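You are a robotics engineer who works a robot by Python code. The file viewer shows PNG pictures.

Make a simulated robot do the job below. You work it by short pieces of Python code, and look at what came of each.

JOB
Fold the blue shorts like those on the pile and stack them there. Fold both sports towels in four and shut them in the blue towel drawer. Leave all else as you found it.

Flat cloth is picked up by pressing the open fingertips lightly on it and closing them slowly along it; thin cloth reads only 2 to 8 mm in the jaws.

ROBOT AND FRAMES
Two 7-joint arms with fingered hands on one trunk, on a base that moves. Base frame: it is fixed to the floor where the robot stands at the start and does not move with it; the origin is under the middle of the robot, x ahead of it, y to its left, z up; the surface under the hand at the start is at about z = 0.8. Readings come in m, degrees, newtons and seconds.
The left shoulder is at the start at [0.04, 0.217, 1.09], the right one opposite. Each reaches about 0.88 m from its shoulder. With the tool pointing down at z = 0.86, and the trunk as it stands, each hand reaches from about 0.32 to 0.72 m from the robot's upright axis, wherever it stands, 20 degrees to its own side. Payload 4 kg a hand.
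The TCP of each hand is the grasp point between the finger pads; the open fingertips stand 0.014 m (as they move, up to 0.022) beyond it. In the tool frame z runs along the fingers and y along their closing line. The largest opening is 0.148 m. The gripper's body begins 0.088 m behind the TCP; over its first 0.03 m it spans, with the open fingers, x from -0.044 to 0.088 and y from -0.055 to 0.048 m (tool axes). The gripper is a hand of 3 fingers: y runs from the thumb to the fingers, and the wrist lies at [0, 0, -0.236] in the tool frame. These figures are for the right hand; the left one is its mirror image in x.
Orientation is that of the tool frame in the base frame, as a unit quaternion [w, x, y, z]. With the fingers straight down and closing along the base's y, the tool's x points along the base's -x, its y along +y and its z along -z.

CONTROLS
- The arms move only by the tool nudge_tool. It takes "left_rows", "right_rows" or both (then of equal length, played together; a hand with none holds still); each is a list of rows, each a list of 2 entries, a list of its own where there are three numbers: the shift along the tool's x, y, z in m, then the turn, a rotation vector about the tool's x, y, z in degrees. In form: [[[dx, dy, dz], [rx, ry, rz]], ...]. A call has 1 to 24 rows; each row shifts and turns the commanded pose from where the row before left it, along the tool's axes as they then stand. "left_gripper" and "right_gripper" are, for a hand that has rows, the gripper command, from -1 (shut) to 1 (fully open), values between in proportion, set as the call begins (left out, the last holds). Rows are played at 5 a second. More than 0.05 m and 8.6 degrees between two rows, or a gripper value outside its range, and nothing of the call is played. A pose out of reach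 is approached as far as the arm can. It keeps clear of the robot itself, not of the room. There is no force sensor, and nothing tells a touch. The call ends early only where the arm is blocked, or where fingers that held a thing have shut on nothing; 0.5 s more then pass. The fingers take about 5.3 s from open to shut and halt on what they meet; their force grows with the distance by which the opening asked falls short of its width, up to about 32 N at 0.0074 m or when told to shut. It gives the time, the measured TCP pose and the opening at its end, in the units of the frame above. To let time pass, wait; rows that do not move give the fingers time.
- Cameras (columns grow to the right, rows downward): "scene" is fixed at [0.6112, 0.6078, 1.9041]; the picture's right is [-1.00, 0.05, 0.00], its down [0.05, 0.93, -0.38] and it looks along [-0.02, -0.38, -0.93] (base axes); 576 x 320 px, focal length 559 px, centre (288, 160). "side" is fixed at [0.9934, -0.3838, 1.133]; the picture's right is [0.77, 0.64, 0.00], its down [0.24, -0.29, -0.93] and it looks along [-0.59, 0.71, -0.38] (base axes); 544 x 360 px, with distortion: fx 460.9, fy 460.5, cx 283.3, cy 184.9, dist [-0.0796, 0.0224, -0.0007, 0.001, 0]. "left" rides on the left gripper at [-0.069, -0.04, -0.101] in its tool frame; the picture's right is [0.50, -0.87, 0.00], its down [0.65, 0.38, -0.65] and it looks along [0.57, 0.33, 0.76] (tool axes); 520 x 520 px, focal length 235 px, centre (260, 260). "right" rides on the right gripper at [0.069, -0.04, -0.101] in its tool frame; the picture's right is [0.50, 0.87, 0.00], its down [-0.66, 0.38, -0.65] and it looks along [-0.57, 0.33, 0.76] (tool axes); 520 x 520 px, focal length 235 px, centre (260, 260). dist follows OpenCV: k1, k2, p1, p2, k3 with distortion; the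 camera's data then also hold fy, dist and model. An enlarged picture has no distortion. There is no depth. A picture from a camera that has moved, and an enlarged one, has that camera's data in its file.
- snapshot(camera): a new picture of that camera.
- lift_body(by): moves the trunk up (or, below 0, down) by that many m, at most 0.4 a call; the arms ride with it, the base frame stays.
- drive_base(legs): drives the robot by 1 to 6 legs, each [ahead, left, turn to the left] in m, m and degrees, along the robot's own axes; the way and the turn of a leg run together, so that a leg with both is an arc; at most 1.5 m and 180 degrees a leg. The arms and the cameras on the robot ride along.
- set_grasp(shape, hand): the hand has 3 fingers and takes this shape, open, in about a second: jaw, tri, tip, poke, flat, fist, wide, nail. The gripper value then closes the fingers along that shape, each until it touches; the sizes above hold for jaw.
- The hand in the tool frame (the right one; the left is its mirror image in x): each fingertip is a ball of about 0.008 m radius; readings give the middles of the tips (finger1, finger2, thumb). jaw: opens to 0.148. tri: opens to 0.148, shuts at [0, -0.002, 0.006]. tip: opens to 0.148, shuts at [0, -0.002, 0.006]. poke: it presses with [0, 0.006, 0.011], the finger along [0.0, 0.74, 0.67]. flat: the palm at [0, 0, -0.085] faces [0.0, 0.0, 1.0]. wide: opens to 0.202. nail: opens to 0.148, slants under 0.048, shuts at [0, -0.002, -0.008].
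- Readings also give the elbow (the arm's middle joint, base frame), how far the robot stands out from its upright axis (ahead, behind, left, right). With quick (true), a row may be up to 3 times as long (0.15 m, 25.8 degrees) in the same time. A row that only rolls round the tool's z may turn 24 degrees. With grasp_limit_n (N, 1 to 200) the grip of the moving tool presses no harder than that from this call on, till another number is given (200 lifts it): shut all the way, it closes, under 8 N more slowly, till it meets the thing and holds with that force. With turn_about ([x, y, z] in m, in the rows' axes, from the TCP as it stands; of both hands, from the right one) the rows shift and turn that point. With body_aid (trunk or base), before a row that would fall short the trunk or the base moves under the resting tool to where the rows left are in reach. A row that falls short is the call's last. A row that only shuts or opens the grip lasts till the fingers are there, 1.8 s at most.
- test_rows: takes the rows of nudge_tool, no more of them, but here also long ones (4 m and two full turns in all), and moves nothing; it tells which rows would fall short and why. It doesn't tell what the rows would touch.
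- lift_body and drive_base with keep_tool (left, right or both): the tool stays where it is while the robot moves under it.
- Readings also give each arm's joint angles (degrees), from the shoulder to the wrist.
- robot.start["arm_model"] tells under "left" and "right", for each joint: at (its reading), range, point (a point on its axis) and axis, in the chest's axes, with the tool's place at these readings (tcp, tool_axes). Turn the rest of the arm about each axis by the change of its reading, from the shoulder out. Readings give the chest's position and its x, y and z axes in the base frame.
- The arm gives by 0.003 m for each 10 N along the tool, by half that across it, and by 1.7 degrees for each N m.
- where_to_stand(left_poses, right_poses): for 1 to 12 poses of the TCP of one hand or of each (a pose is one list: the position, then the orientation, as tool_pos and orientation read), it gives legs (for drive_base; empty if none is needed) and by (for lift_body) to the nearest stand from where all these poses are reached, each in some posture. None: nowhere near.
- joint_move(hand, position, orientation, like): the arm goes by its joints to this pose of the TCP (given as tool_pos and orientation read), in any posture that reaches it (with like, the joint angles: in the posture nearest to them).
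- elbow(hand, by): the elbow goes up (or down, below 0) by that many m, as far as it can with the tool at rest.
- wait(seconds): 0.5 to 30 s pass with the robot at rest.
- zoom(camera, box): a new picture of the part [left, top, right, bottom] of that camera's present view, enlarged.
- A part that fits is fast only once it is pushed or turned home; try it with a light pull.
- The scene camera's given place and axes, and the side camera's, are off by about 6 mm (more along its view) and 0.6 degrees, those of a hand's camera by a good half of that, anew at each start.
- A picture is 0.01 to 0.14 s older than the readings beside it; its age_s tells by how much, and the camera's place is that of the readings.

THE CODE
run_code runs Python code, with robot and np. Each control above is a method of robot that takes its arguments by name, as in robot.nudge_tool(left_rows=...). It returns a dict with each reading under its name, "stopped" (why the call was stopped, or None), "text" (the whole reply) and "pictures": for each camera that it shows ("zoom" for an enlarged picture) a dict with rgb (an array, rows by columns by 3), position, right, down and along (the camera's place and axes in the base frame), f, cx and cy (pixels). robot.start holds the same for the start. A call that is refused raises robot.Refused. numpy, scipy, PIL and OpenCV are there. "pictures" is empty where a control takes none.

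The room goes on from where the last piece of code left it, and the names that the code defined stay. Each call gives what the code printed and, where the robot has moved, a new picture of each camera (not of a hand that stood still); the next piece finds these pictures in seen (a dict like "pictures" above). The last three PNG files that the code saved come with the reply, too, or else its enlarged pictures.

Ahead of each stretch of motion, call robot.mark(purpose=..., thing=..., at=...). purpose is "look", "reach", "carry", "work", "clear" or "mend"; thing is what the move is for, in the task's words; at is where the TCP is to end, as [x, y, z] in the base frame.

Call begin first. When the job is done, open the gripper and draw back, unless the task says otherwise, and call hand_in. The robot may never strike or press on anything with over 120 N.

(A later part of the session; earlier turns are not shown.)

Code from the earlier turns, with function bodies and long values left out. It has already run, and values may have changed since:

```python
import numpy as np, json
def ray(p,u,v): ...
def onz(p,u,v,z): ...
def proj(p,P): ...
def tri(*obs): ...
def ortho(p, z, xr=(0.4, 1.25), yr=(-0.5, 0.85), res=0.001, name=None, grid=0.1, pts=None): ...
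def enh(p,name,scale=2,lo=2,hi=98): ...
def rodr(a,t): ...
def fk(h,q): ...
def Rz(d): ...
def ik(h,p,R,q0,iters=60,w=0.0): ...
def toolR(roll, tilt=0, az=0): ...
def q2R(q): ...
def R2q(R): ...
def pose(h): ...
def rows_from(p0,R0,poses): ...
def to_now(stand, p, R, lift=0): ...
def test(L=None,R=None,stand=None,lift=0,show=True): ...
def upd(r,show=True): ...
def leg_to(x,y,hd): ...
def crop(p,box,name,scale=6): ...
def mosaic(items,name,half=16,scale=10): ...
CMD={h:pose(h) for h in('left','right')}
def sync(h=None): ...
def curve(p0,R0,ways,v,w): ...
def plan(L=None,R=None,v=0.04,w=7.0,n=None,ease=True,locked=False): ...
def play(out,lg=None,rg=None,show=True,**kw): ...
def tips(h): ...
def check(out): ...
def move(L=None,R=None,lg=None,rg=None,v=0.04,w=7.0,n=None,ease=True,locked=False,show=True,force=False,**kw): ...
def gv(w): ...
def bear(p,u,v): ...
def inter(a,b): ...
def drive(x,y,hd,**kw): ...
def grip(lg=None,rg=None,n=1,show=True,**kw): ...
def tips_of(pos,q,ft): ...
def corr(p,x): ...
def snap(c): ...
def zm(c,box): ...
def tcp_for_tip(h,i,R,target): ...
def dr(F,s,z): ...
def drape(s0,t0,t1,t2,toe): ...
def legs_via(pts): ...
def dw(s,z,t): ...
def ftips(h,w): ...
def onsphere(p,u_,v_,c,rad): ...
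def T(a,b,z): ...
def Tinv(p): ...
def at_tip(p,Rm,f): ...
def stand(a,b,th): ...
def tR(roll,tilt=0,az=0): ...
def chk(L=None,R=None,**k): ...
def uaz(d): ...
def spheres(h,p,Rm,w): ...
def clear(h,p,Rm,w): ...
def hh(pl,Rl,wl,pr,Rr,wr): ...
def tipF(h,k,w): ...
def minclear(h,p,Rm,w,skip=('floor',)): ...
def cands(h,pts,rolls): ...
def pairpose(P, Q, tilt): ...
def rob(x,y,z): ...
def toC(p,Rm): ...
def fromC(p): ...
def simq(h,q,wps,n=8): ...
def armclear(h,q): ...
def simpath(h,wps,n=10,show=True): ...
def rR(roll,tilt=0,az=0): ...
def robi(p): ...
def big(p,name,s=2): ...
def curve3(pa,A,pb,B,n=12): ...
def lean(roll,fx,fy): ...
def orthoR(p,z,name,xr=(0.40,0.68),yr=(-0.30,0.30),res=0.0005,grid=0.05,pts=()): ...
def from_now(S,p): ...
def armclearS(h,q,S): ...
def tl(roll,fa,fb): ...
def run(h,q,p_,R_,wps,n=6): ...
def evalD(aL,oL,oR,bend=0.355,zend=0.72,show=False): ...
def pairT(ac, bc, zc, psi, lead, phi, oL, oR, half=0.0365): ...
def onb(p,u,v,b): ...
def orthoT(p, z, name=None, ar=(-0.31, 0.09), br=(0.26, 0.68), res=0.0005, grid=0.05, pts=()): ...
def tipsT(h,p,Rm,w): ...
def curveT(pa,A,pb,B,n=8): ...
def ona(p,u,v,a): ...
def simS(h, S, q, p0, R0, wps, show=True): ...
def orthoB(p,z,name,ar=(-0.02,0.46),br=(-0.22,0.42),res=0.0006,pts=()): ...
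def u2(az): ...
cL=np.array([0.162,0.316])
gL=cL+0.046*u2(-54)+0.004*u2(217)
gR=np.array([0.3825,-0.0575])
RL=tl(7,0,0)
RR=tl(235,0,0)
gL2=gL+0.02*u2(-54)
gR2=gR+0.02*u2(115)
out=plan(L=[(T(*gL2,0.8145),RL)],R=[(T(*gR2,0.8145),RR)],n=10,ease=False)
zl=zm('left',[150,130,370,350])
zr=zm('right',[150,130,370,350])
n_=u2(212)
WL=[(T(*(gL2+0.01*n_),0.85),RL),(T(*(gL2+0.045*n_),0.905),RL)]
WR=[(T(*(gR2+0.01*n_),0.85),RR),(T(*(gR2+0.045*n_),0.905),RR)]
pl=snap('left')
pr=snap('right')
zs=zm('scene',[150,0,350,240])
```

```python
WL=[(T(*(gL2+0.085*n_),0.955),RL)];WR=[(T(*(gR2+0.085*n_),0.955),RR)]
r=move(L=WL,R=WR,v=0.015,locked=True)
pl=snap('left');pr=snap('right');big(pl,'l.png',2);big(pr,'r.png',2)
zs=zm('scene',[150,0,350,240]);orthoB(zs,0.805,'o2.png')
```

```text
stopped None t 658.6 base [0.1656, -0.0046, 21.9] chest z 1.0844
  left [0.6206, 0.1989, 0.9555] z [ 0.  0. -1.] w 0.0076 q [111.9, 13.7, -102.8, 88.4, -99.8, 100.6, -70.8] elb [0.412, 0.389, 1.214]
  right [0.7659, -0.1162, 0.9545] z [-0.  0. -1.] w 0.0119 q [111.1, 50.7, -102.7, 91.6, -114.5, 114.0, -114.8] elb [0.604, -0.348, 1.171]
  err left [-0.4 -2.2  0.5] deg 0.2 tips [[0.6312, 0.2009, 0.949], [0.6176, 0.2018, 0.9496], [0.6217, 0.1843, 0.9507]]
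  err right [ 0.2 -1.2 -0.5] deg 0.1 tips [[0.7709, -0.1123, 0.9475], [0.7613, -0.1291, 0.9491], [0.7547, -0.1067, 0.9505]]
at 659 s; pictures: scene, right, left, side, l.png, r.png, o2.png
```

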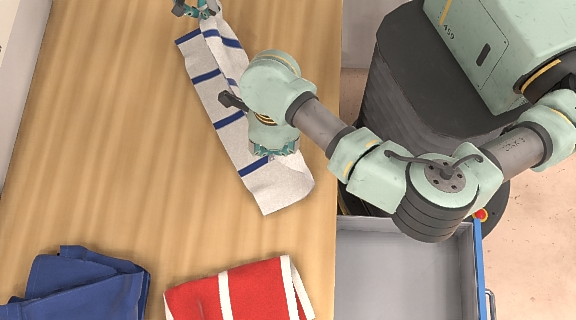

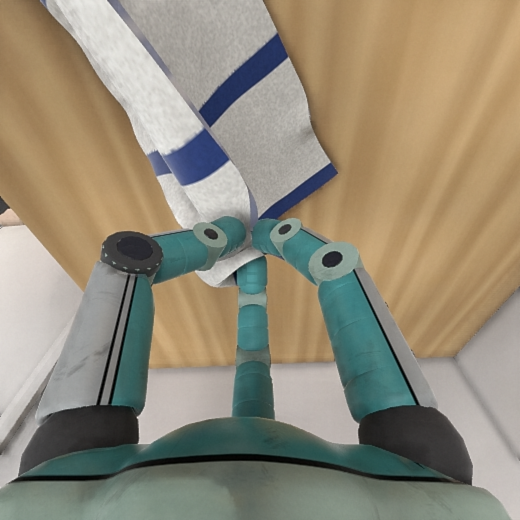

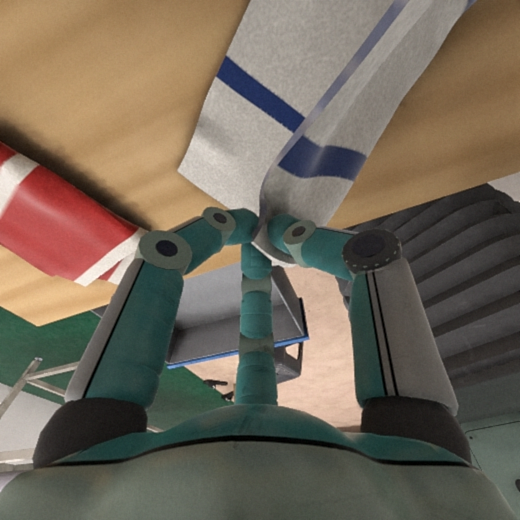

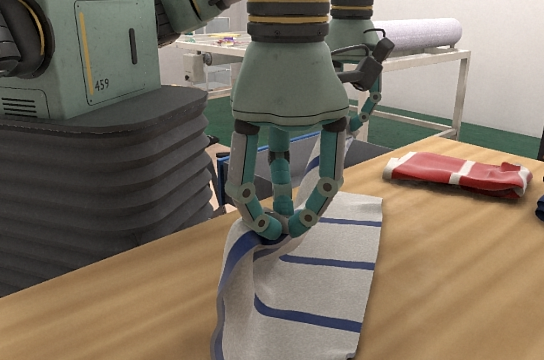

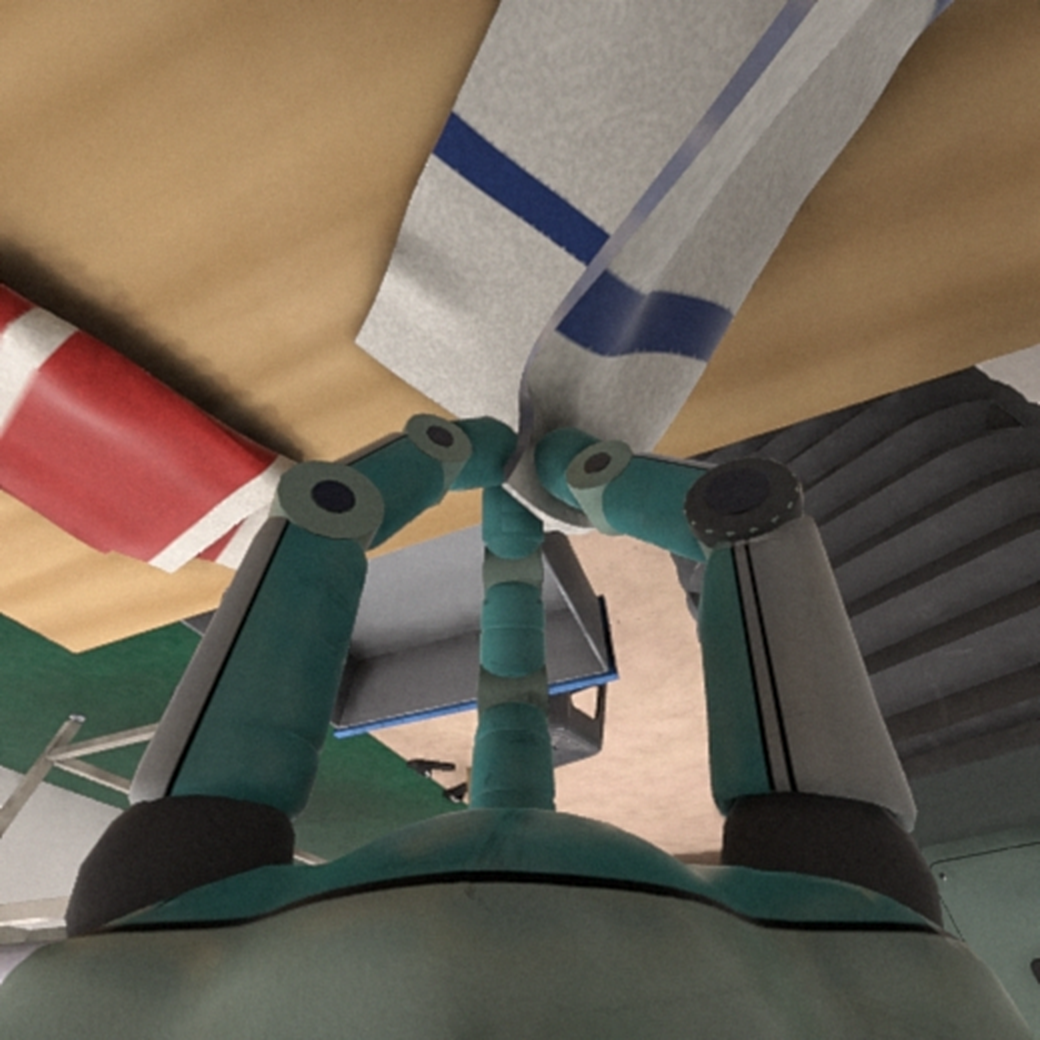

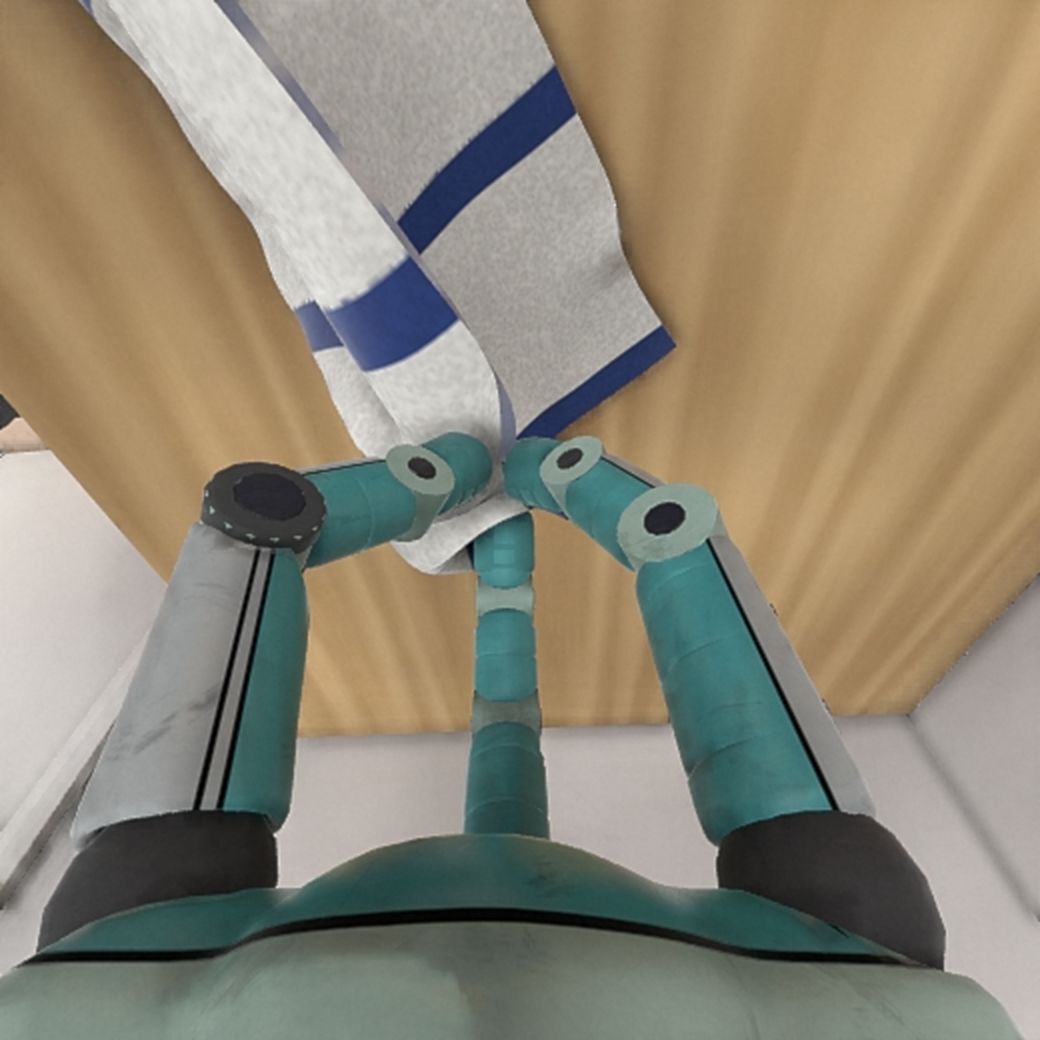

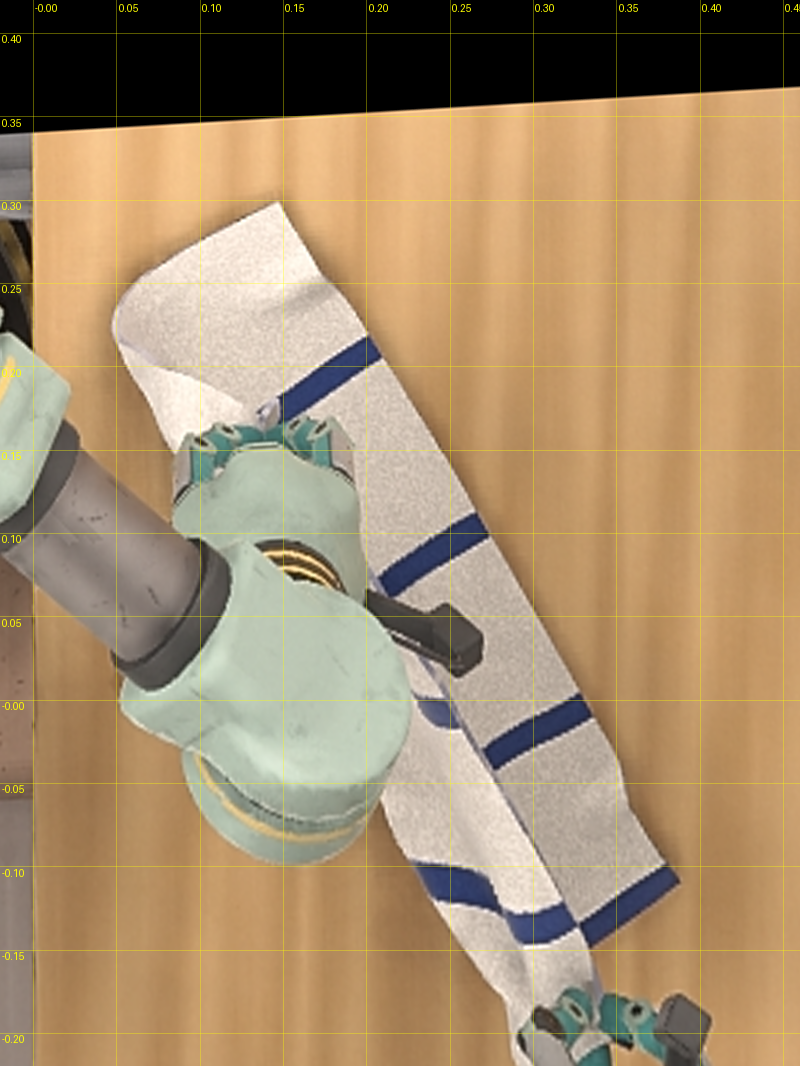

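```python
uv=proj(zs,T(0.3225,-0.128,0.805))
XR,e=tri((zs,*uv),(pr,438/2,286/2));XR=Tinv(XR);print('R stripe',XR.round(4),e)
for z in (0.94,0.945,0.95): print('L stripe',Tinv(onz(pl,574/2,297/2,z)).round(4),np.linalg.norm(Tinv(onz(pl,574/2,297/2,z))-XR))
sB=Tinv(onz(pl,443/2,132/2,0.804));sT=Tinv(onz(pr,567/2,90/2,0.804));print('L1 stripes',sB.round(4),sT.round(4),np.linalg.norm(sB-sT))
print(Tinv(CMD['left'][0]).round(4),Tinv(CMD['right'][0]).round(4))
```

```text
R stripe [ 0.2895 -0.0324  0.9444] [0.0003897784046954978, 0.0003897784046952387]
L stripe [0.1641 0.1837 0.94  ] 0.24989655790383197
L stripe [0.1656 0.1837 0.945 ] 0.2490785582157737
L stripe [0.1671 0.1836 0.95  ] 0.24836735516087446
L1 stripes [0.206  0.2144 0.804 ] [ 3.288e-01 -3.000e-04  8.040e-01] 0.24735287369881126
[0.1255 0.2152 0.955 ] [ 0.302  -0.0844  0.955 ]
at 659 s; pictures: none, as the robot has not moved
```

```python
tL=np.array([0.165,0.244]);tRr=np.array([0.3435,-0.0545]);nn=u2(30)
prof=[(-0.10,0.955),(-0.10,0.93),(-0.05,0.882),(-0.012,0.848),(-0.002,0.834)]
WL=[(T(*(tL+o*nn),z),RL) for o,z in prof];WR=[(T(*(tRr+o*nn),z),RR) for o,z in prof]
print(simpath('left',WL,show=False),simpath('right',WR,show=False))
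robot.mark(purpose='mend',thing='white sports towel',at=WL[-1][0].tolist())
r=move(L=WL,R=WR,v=0.014,locked=True)
pl=snap('left');pr=snap('right');big(pl,'l.png',2);big(pr,'r.png',2)
zs=zm('scene',[150,0,350,240]);orthoB(zs,0.808,'o2.png')
```

```text
0.21 0.122
stopped None t 662.5 base [0.1656, -0.0046, 21.9] chest z 1.0886
  left [0.6608, 0.2228, 0.8344] z [-0.  0. -1.] w 0.0076 q [98.8, 11.5, -108.0, 79.5, -105.2, 90.3, -72.3] elb [0.437, 0.385, 1.136]
  right [0.809, -0.0912, 0.8347] z [-0.  0. -1.] w 0.0119 q [93.9, 45.2, -99.6, 81.1, -117.3, 100.4, -112.4] elb [0.63, -0.31, 1.103]
  err left [-0.6 -2.1  0.4] deg 0.1 tips [[0.6714, 0.2248, 0.8279], [0.6577, 0.2257, 0.8285], [0.6619, 0.2082, 0.8296]]
  err right [ 0.7 -0.9  0.7] deg 0.1 tips [[0.814, -0.0873, 0.8277], [0.8044, -0.1041, 0.8293], [0.7978, -0.0817, 0.8307]]
at 663 s; pictures: scene, right, left, side, l.png, r.png, o2.png
```

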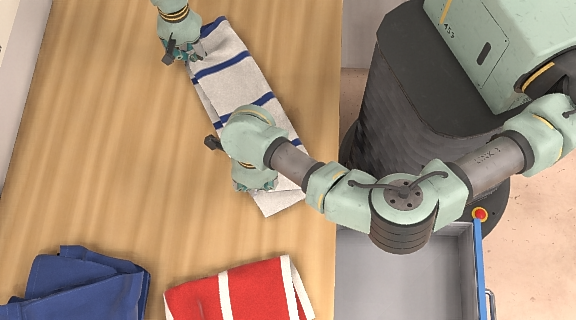

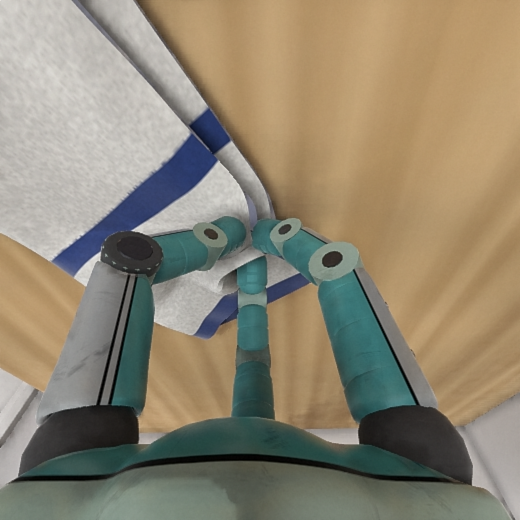

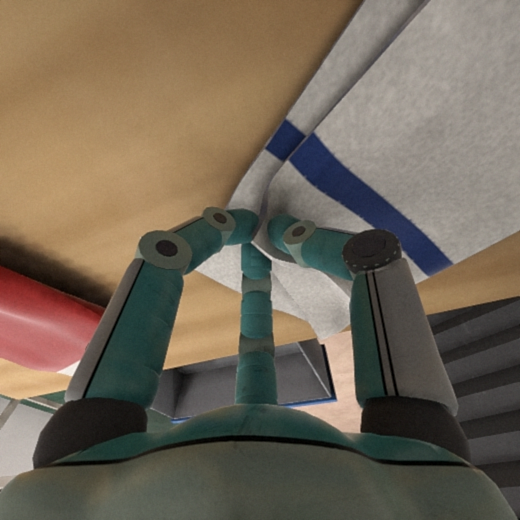

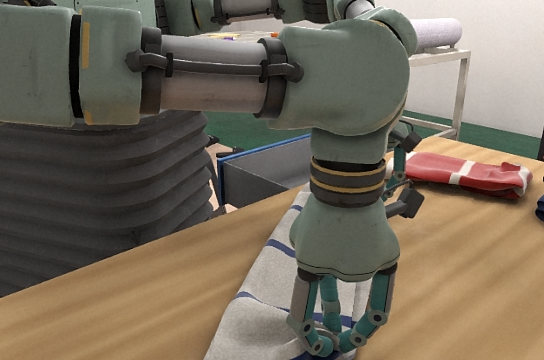

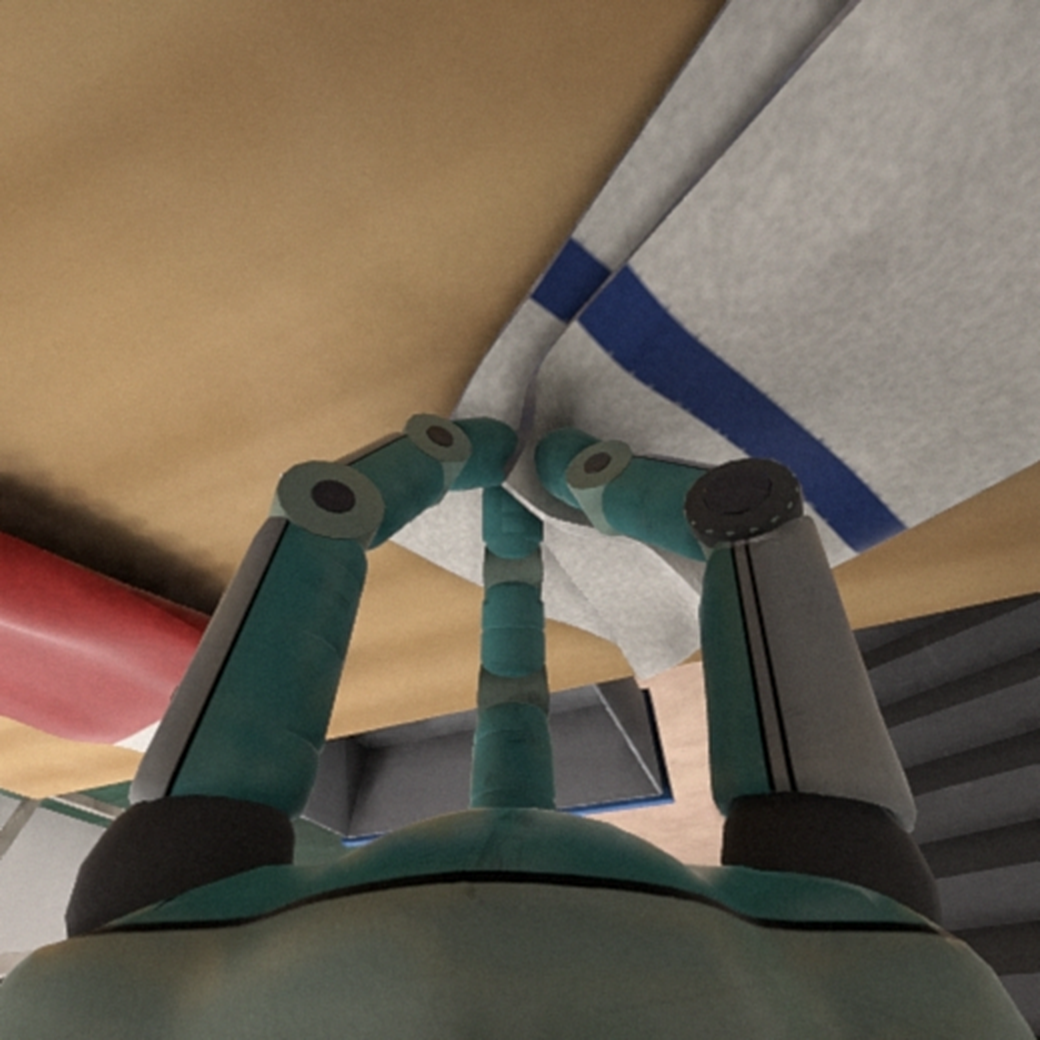

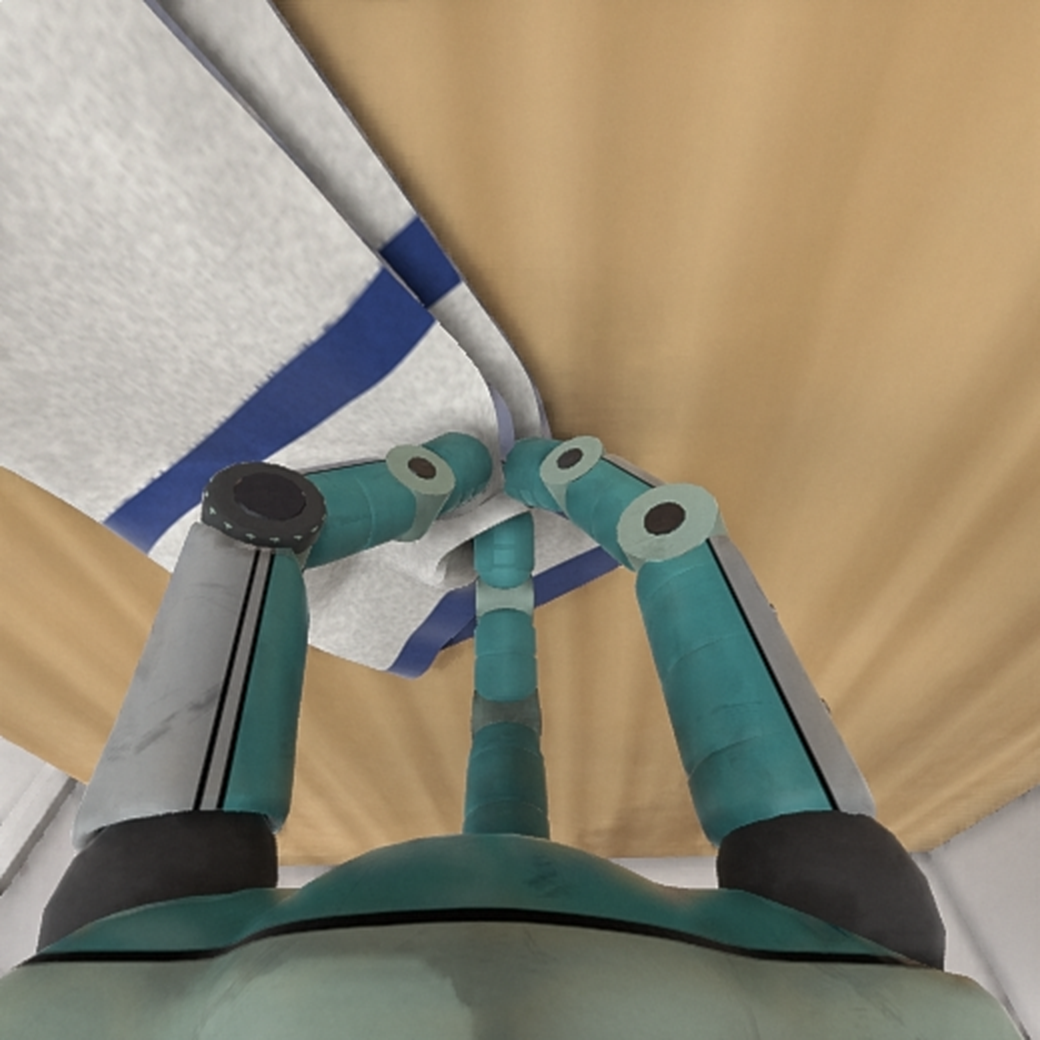

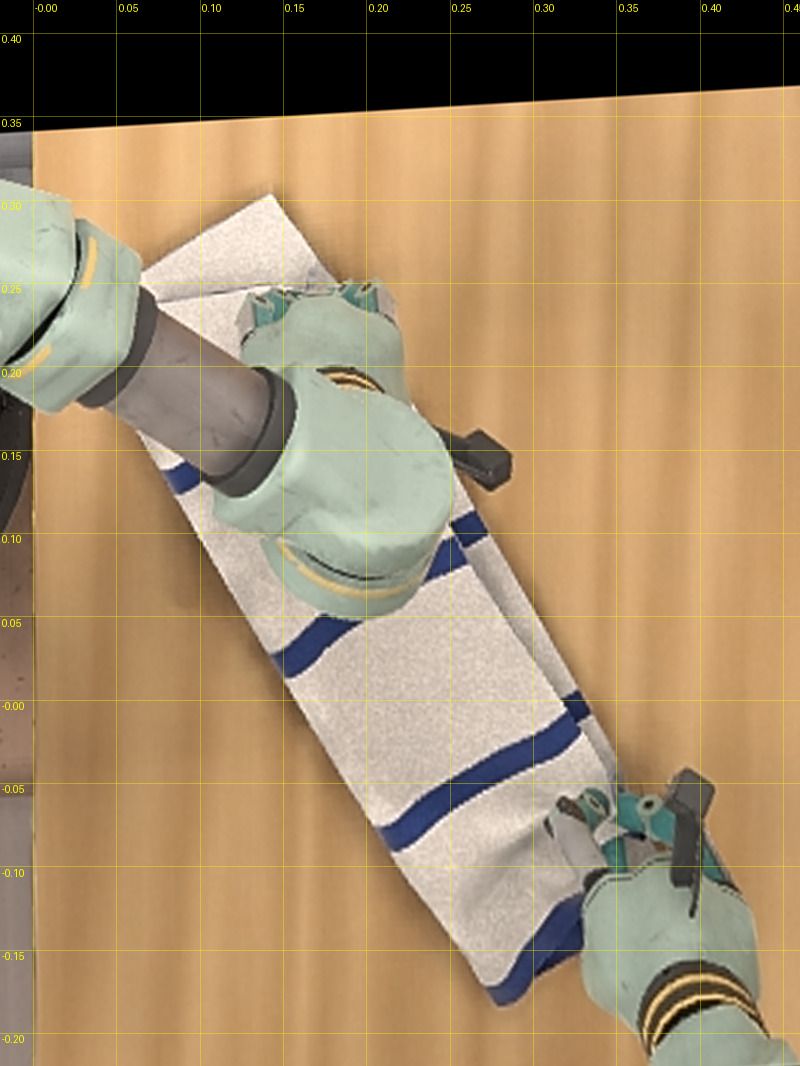

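```python
e_=u2(120)
a1=tL+0.011*nn;b1=tRr+0.009*nn
r=move(L=[(T(*a1,0.824),RL)],R=[(T(*b1,0.824),RR)],n=3,ease=False,show=False)
out=plan(L=[(T(*(a1+0.022*e_),0.8245),RL)],R=[(T(*(b1-0.022*e_),0.8245),RR)],n=11,ease=False)
r=play(out,lg=gv(0.064),rg=gv(0.064))
pl=snap('left');pr=snap('right');big(pl,'l.png',2);big(pr,'r.png',2)
zs=zm('scene',[150,0,350,240]);orthoB(zs,0.808,'o2.png')
```

```text
stopped None t 666.1 base [0.1656, -0.0046, 21.9] chest z 1.0886
  left [0.6634, 0.2475, 0.8256] z [-0.  0. -1.] w 0.0641 q [98.0, 13.4, -108.9, 78.2, -105.2, 89.4, -75.1] elb [0.432, 0.397, 1.13]
  right [0.8283, -0.1065, 0.8256] z [-0.  0. -1.] w 0.0648 q [92.9, 44.9, -100.1, 75.6, -116.5, 99.1, -117.1] elb [0.63, -0.308, 1.098]
  err left [-0.9 -2.8  1.1] deg 0.1 tips [[0.6979, 0.2681, 0.8199], [0.6282, 0.2675, 0.8195], [0.6641, 0.2077, 0.8194]]
  err right [ 1.  -0.6  1.1] deg 0.1 tips [[0.866, -0.0928, 0.8197], [0.8205, -0.1454, 0.8196], [0.7983, -0.0802, 0.8199]]
at 666 s; pictures: scene, right, left, side, l.png, r.png, o2.png
```

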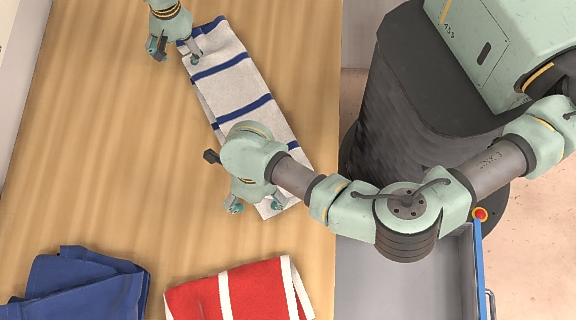

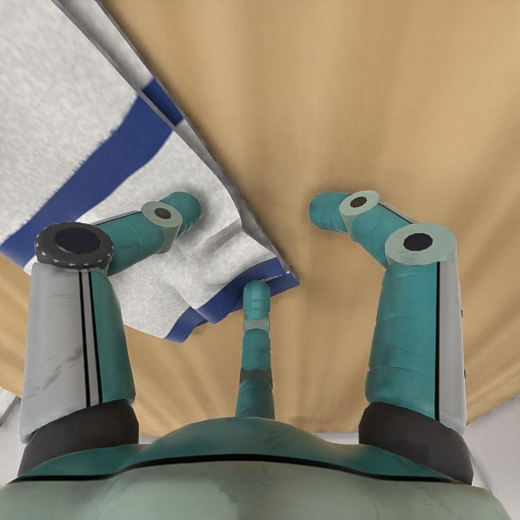

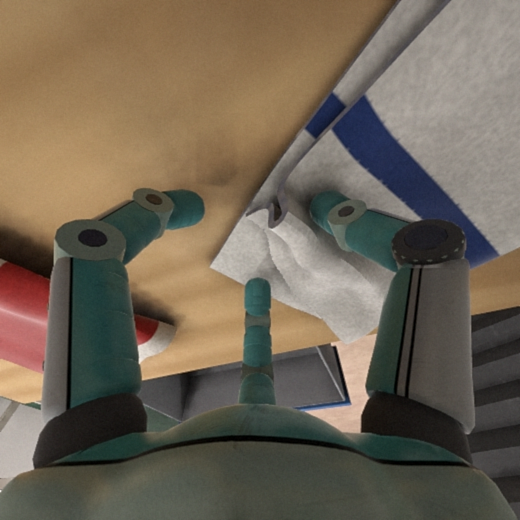

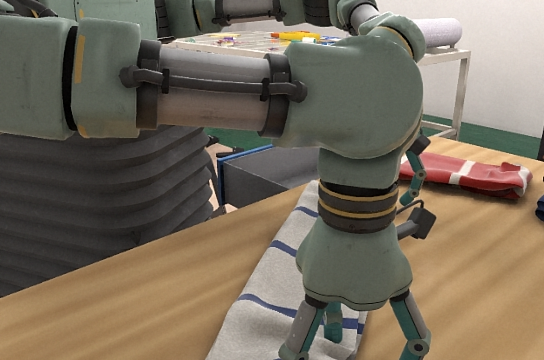

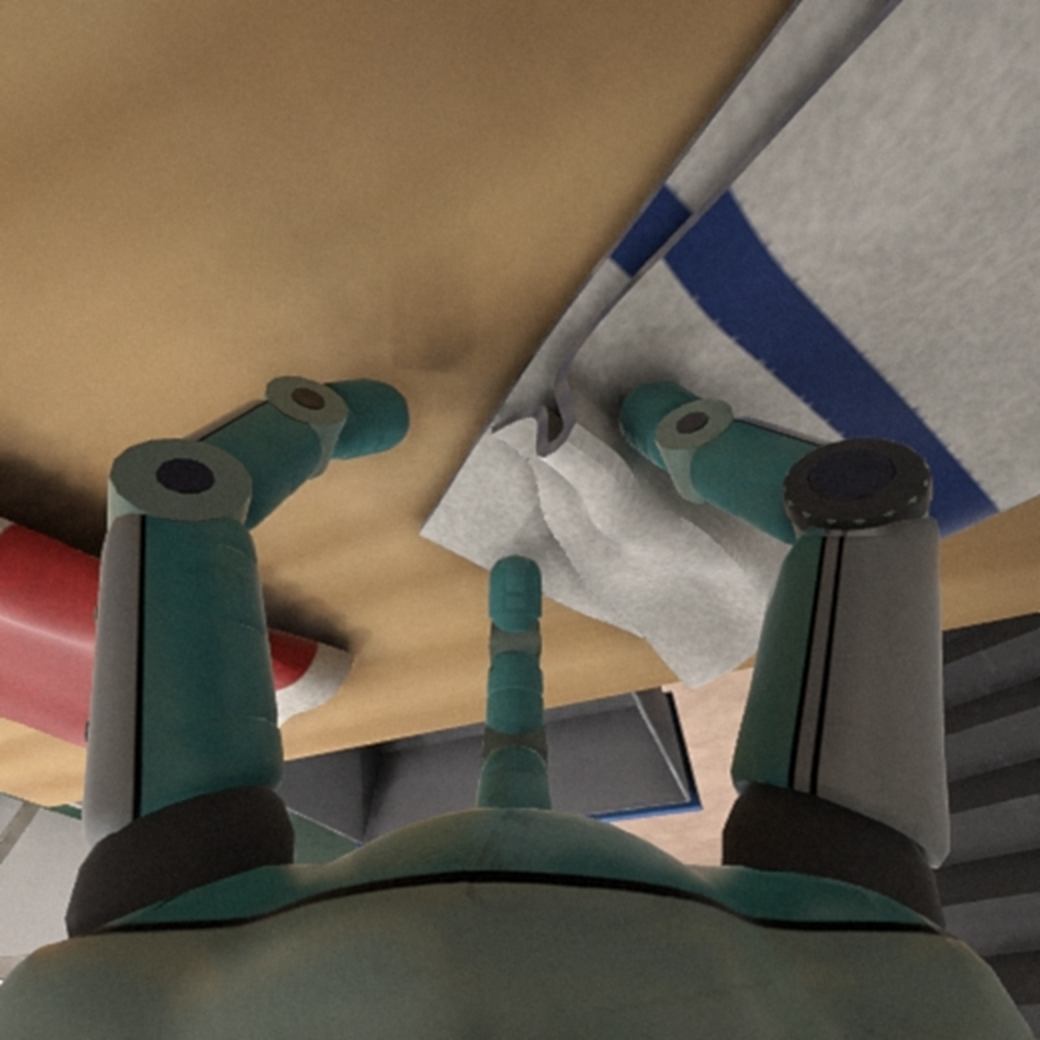

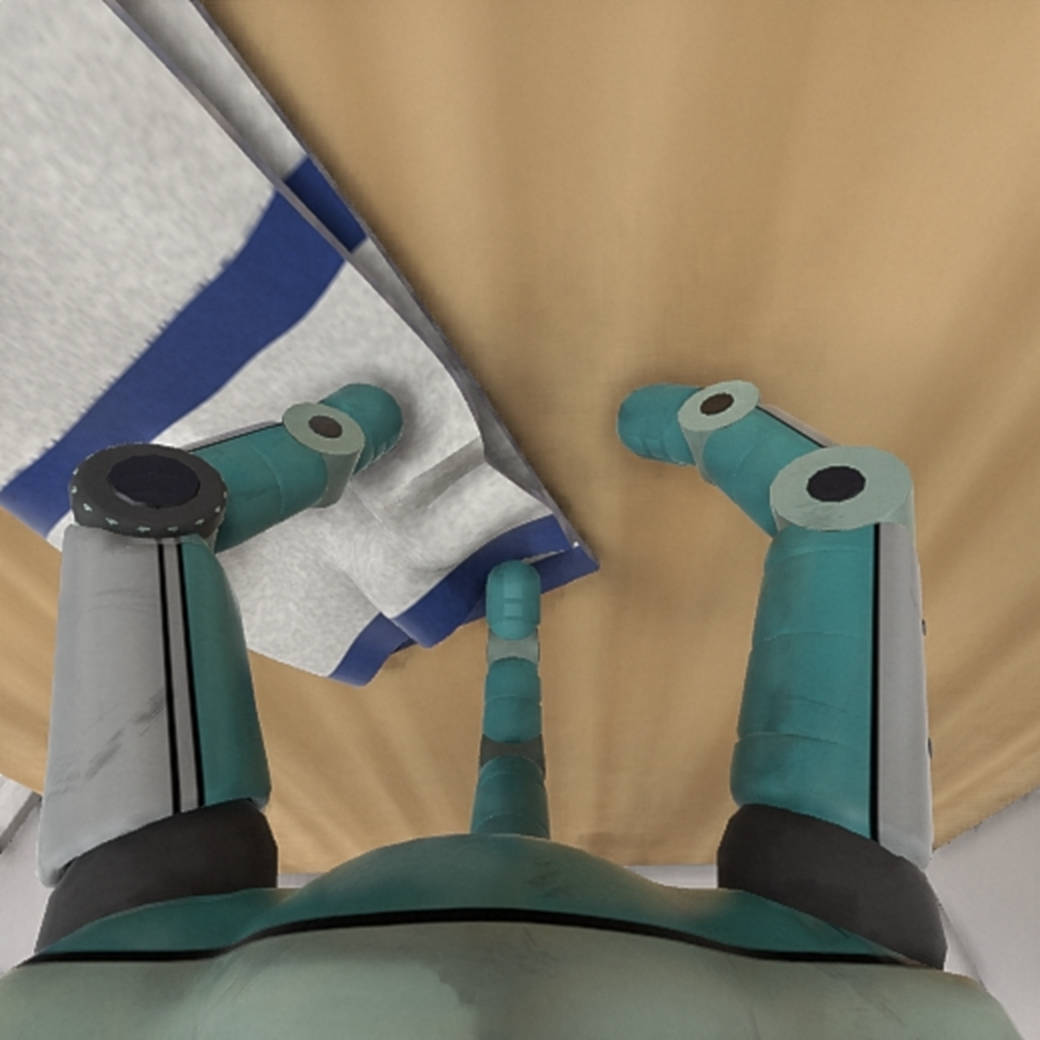

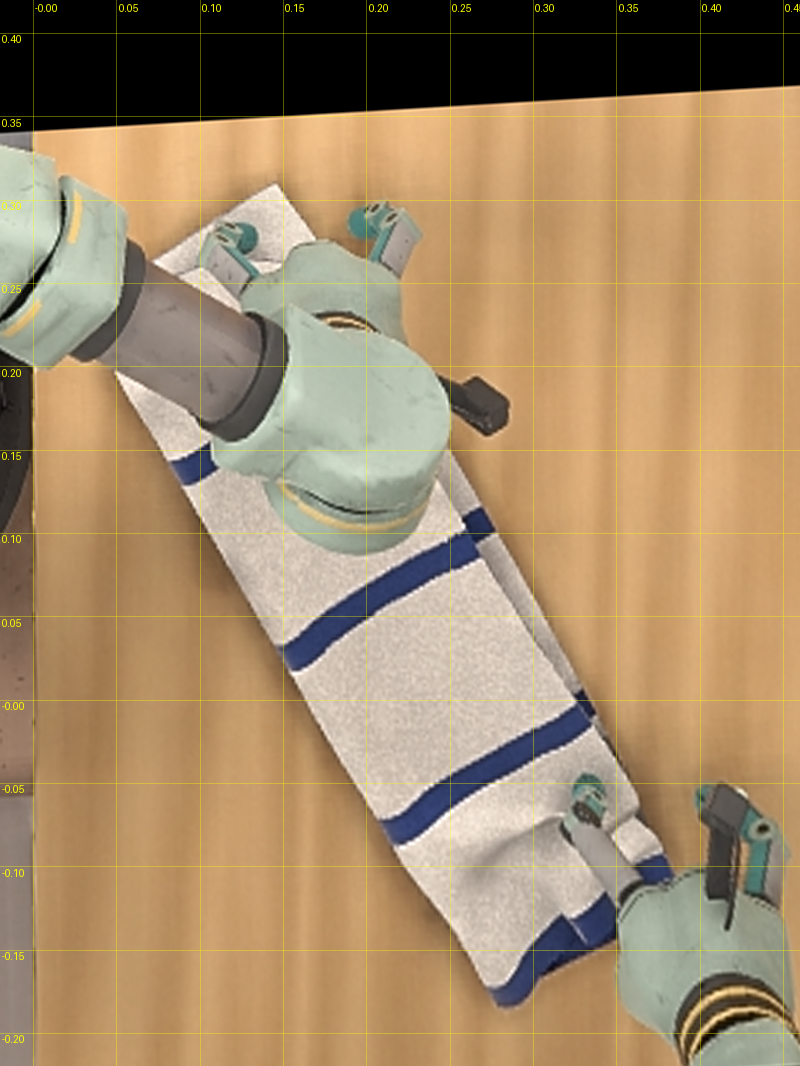

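```python
zl=zm('left',[170,140,400,370]);zr=zm('right',[130,140,360,370])
orthoB(zl,0.81,'o1.png',ar=(0.02,0.24),br=(0.14,0.36),res=0.0003,pts=[t[:2] for t in tipsT('left',*CMD['left'],0.064)])
orthoB(zr,0.81,'o2.png',ar=(0.23,0.45),br=(-0.21,0.01),res=0.0003,pts=[t[:2] for t in tipsT('right',*CMD['right'],0.064)])
big(zl,'l.png',2)
```

```text
at 666 s; pictures: o1.png, o2.png, l.png
```

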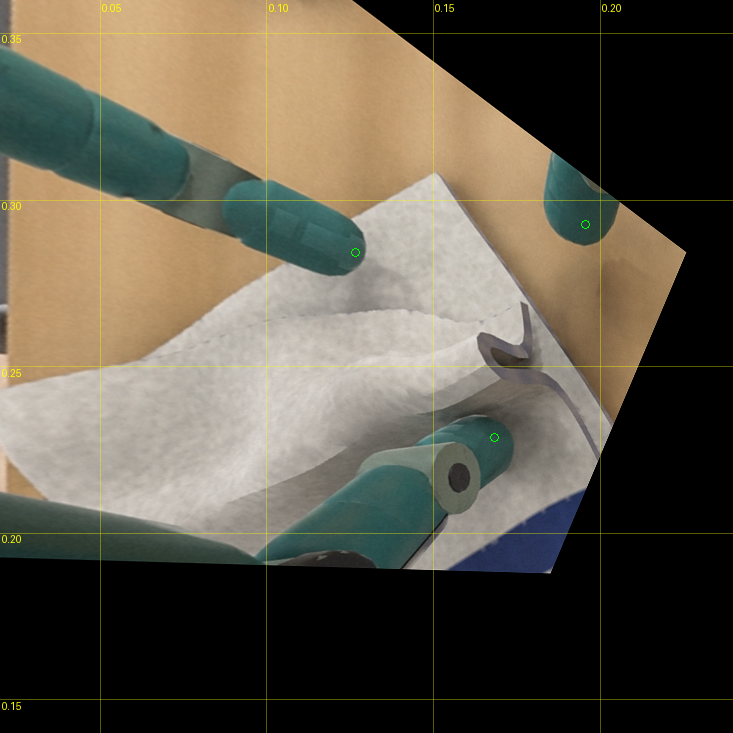

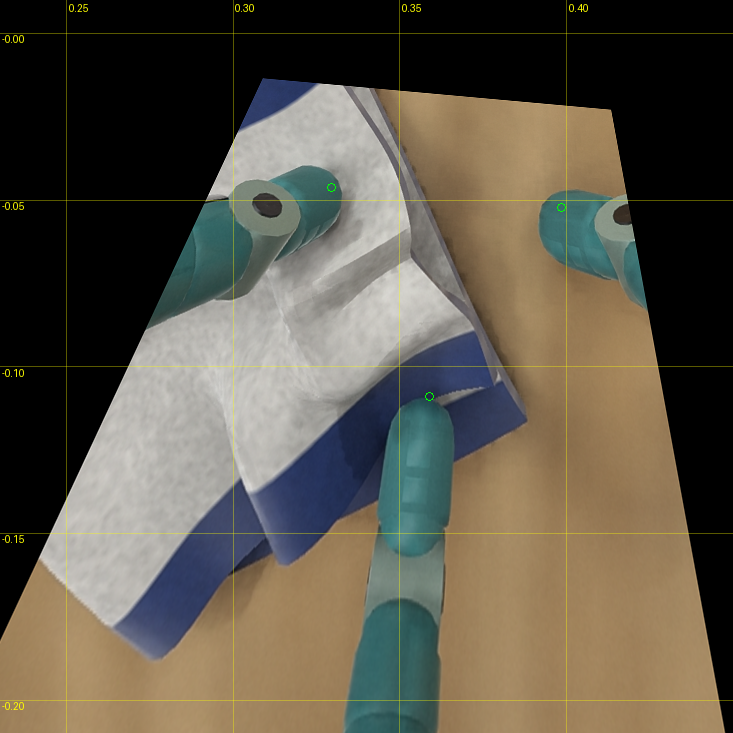

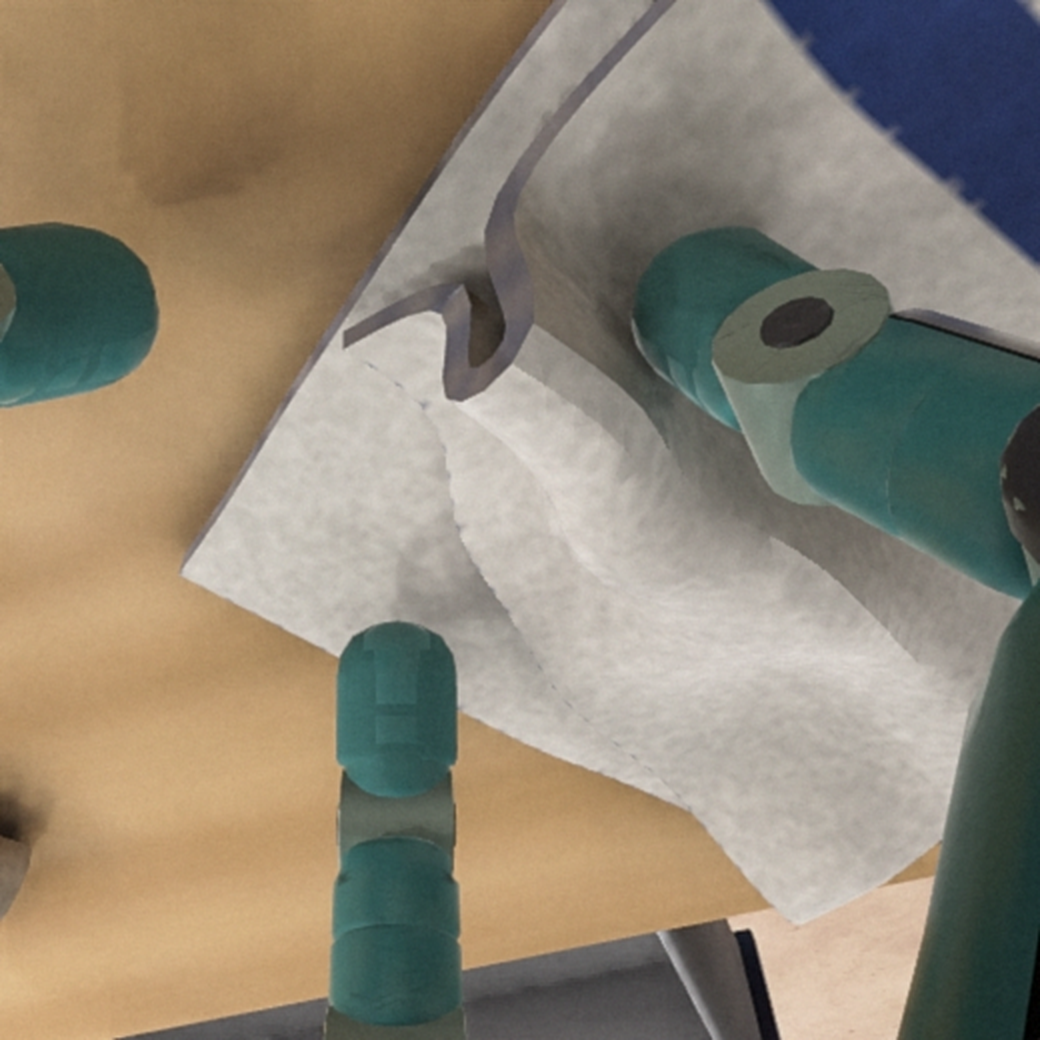

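```python
def tcp_tip(h,Rm,w,k,pt):
    # TCP so that tip k (0 thumb,1 az30,2 az150 in tool) lies at table point pt
    r_=w/2+0.008;az=np.radians((-90,30,150)[k]);return T(*pt)-Rm@np.array([r_*np.cos(az),r_*np.sin(az),0.006])
print(tipsT('left',*CMD['left'],0.064))
RL2=tl(7,8*np.cos(np.radians(-23)),8*np.sin(np.radians(-23)))
p1=tcp_tip('left',RL2,0.064,1,(0.143,0.268,0.825));p2=tcp_tip('left',RL2,0.064,1,(0.152,0.2585,0.8155));p3=tcp_tip('left',RL2,0.064,1,(0.131,0.294,0.8158))
print(tipsT('left',p2,RL2,0.064))
b2=b1-0.014*e_
robot.mark(purpose='mend',thing='white sports towel',at=p3.tolist())
r=move(L=[(p1,RL2),(p2,RL2)],R=[(T(*b2,0.829),RR),(T(*b2,0.8205),RR)],n=6)
out=plan(L=[(p3,RL2)],R=[(T(*(b2-0.006*e_),0.8205),RR)],n=7,ease=False)
r=play(out,rg=gv(0.078))
zl=zm('left',[170,140,400,370]);zr=zm('right',[130,140,360,370])
orthoB(zl,0.81,'o1.png',ar=(0.02,0.24),br=(0.14,0.36),res=0.0003);orthoB(zr,0.81,'o2.png',ar=(0.23,0.45),br=(-0.21,0.01),res=0.0003)
```

```text
[[0.1684, 0.2289, 0.8185], [0.1267, 0.2842, 0.8185], [0.1955, 0.2926, 0.8185]]
[[0.1932, 0.2034, 0.8239], [0.152, 0.2585, 0.8155], [0.2202, 0.2672, 0.8239]]
stopped None t 667.8 base [0.1656, -0.0046, 21.9] chest z 1.0871
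  left [0.6845, 0.2205, 0.8287] z [ 0.12 -0.07 -0.99] w 0.0641 q [95.7, 14.1, -103.9, 80.8, -109.0, 83.8, -69.2] elb [0.431, 0.4, 1.117]
  right [0.8248, -0.099, 0.8223] z [-0.  0. -1.] w 0.0644 q [92.7, 44.3, -100.0, 76.2, -116.6, 98.9, -115.8] elb [0.632, -0.304, 1.096]
  err left [-1.2 -2.3  1.7] deg 0.2 tips [[0.7195, 0.2409, 0.8259], [0.6503, 0.2398, 0.817], [0.6859, 0.1804, 0.8254]]
  err right [ 0.8 -0.4  1.8] deg 0.1 tips [[0.8625, -0.0853, 0.8164], [0.8167, -0.1385, 0.8157], [0.7948, -0.0727, 0.8166]]
stopped None t 669.8 base [0.1656, -0.0046, 21.9] chest z 1.0871
  left [0.6678, 0.2582, 0.8287] z [ 0.12 -0.07 -0.99] w 0.0637 q [96.3, 20.0, -104.6, 85.0, -109.1, 83.1, -70.6] elb [0.409, 0.431, 1.119]
  right [0.8274, -0.1048, 0.8218] z [-0.  0. -1.] w 0.0439 q [92.7, 44.8, -100.1, 75.7, -116.4, 98.8, -116.7] elb [0.631, -0.307, 1.096]
  err left [-0.7 -2.   1.4] deg 0.2 tips [[0.7028, 0.2786, 0.8259], [0.6345, 0.2766, 0.8177], [0.6692, 0.2181, 0.8254]]
  err right [ 0.9 -0.7  1.3] deg 0.1 tips [[0.8495, -0.0963, 0.817], [0.8229, -0.1301, 0.8174], [0.8052, -0.0849, 0.8171]]
at 670 s; pictures: scene, right, left, side, o1.png, o2.png
```

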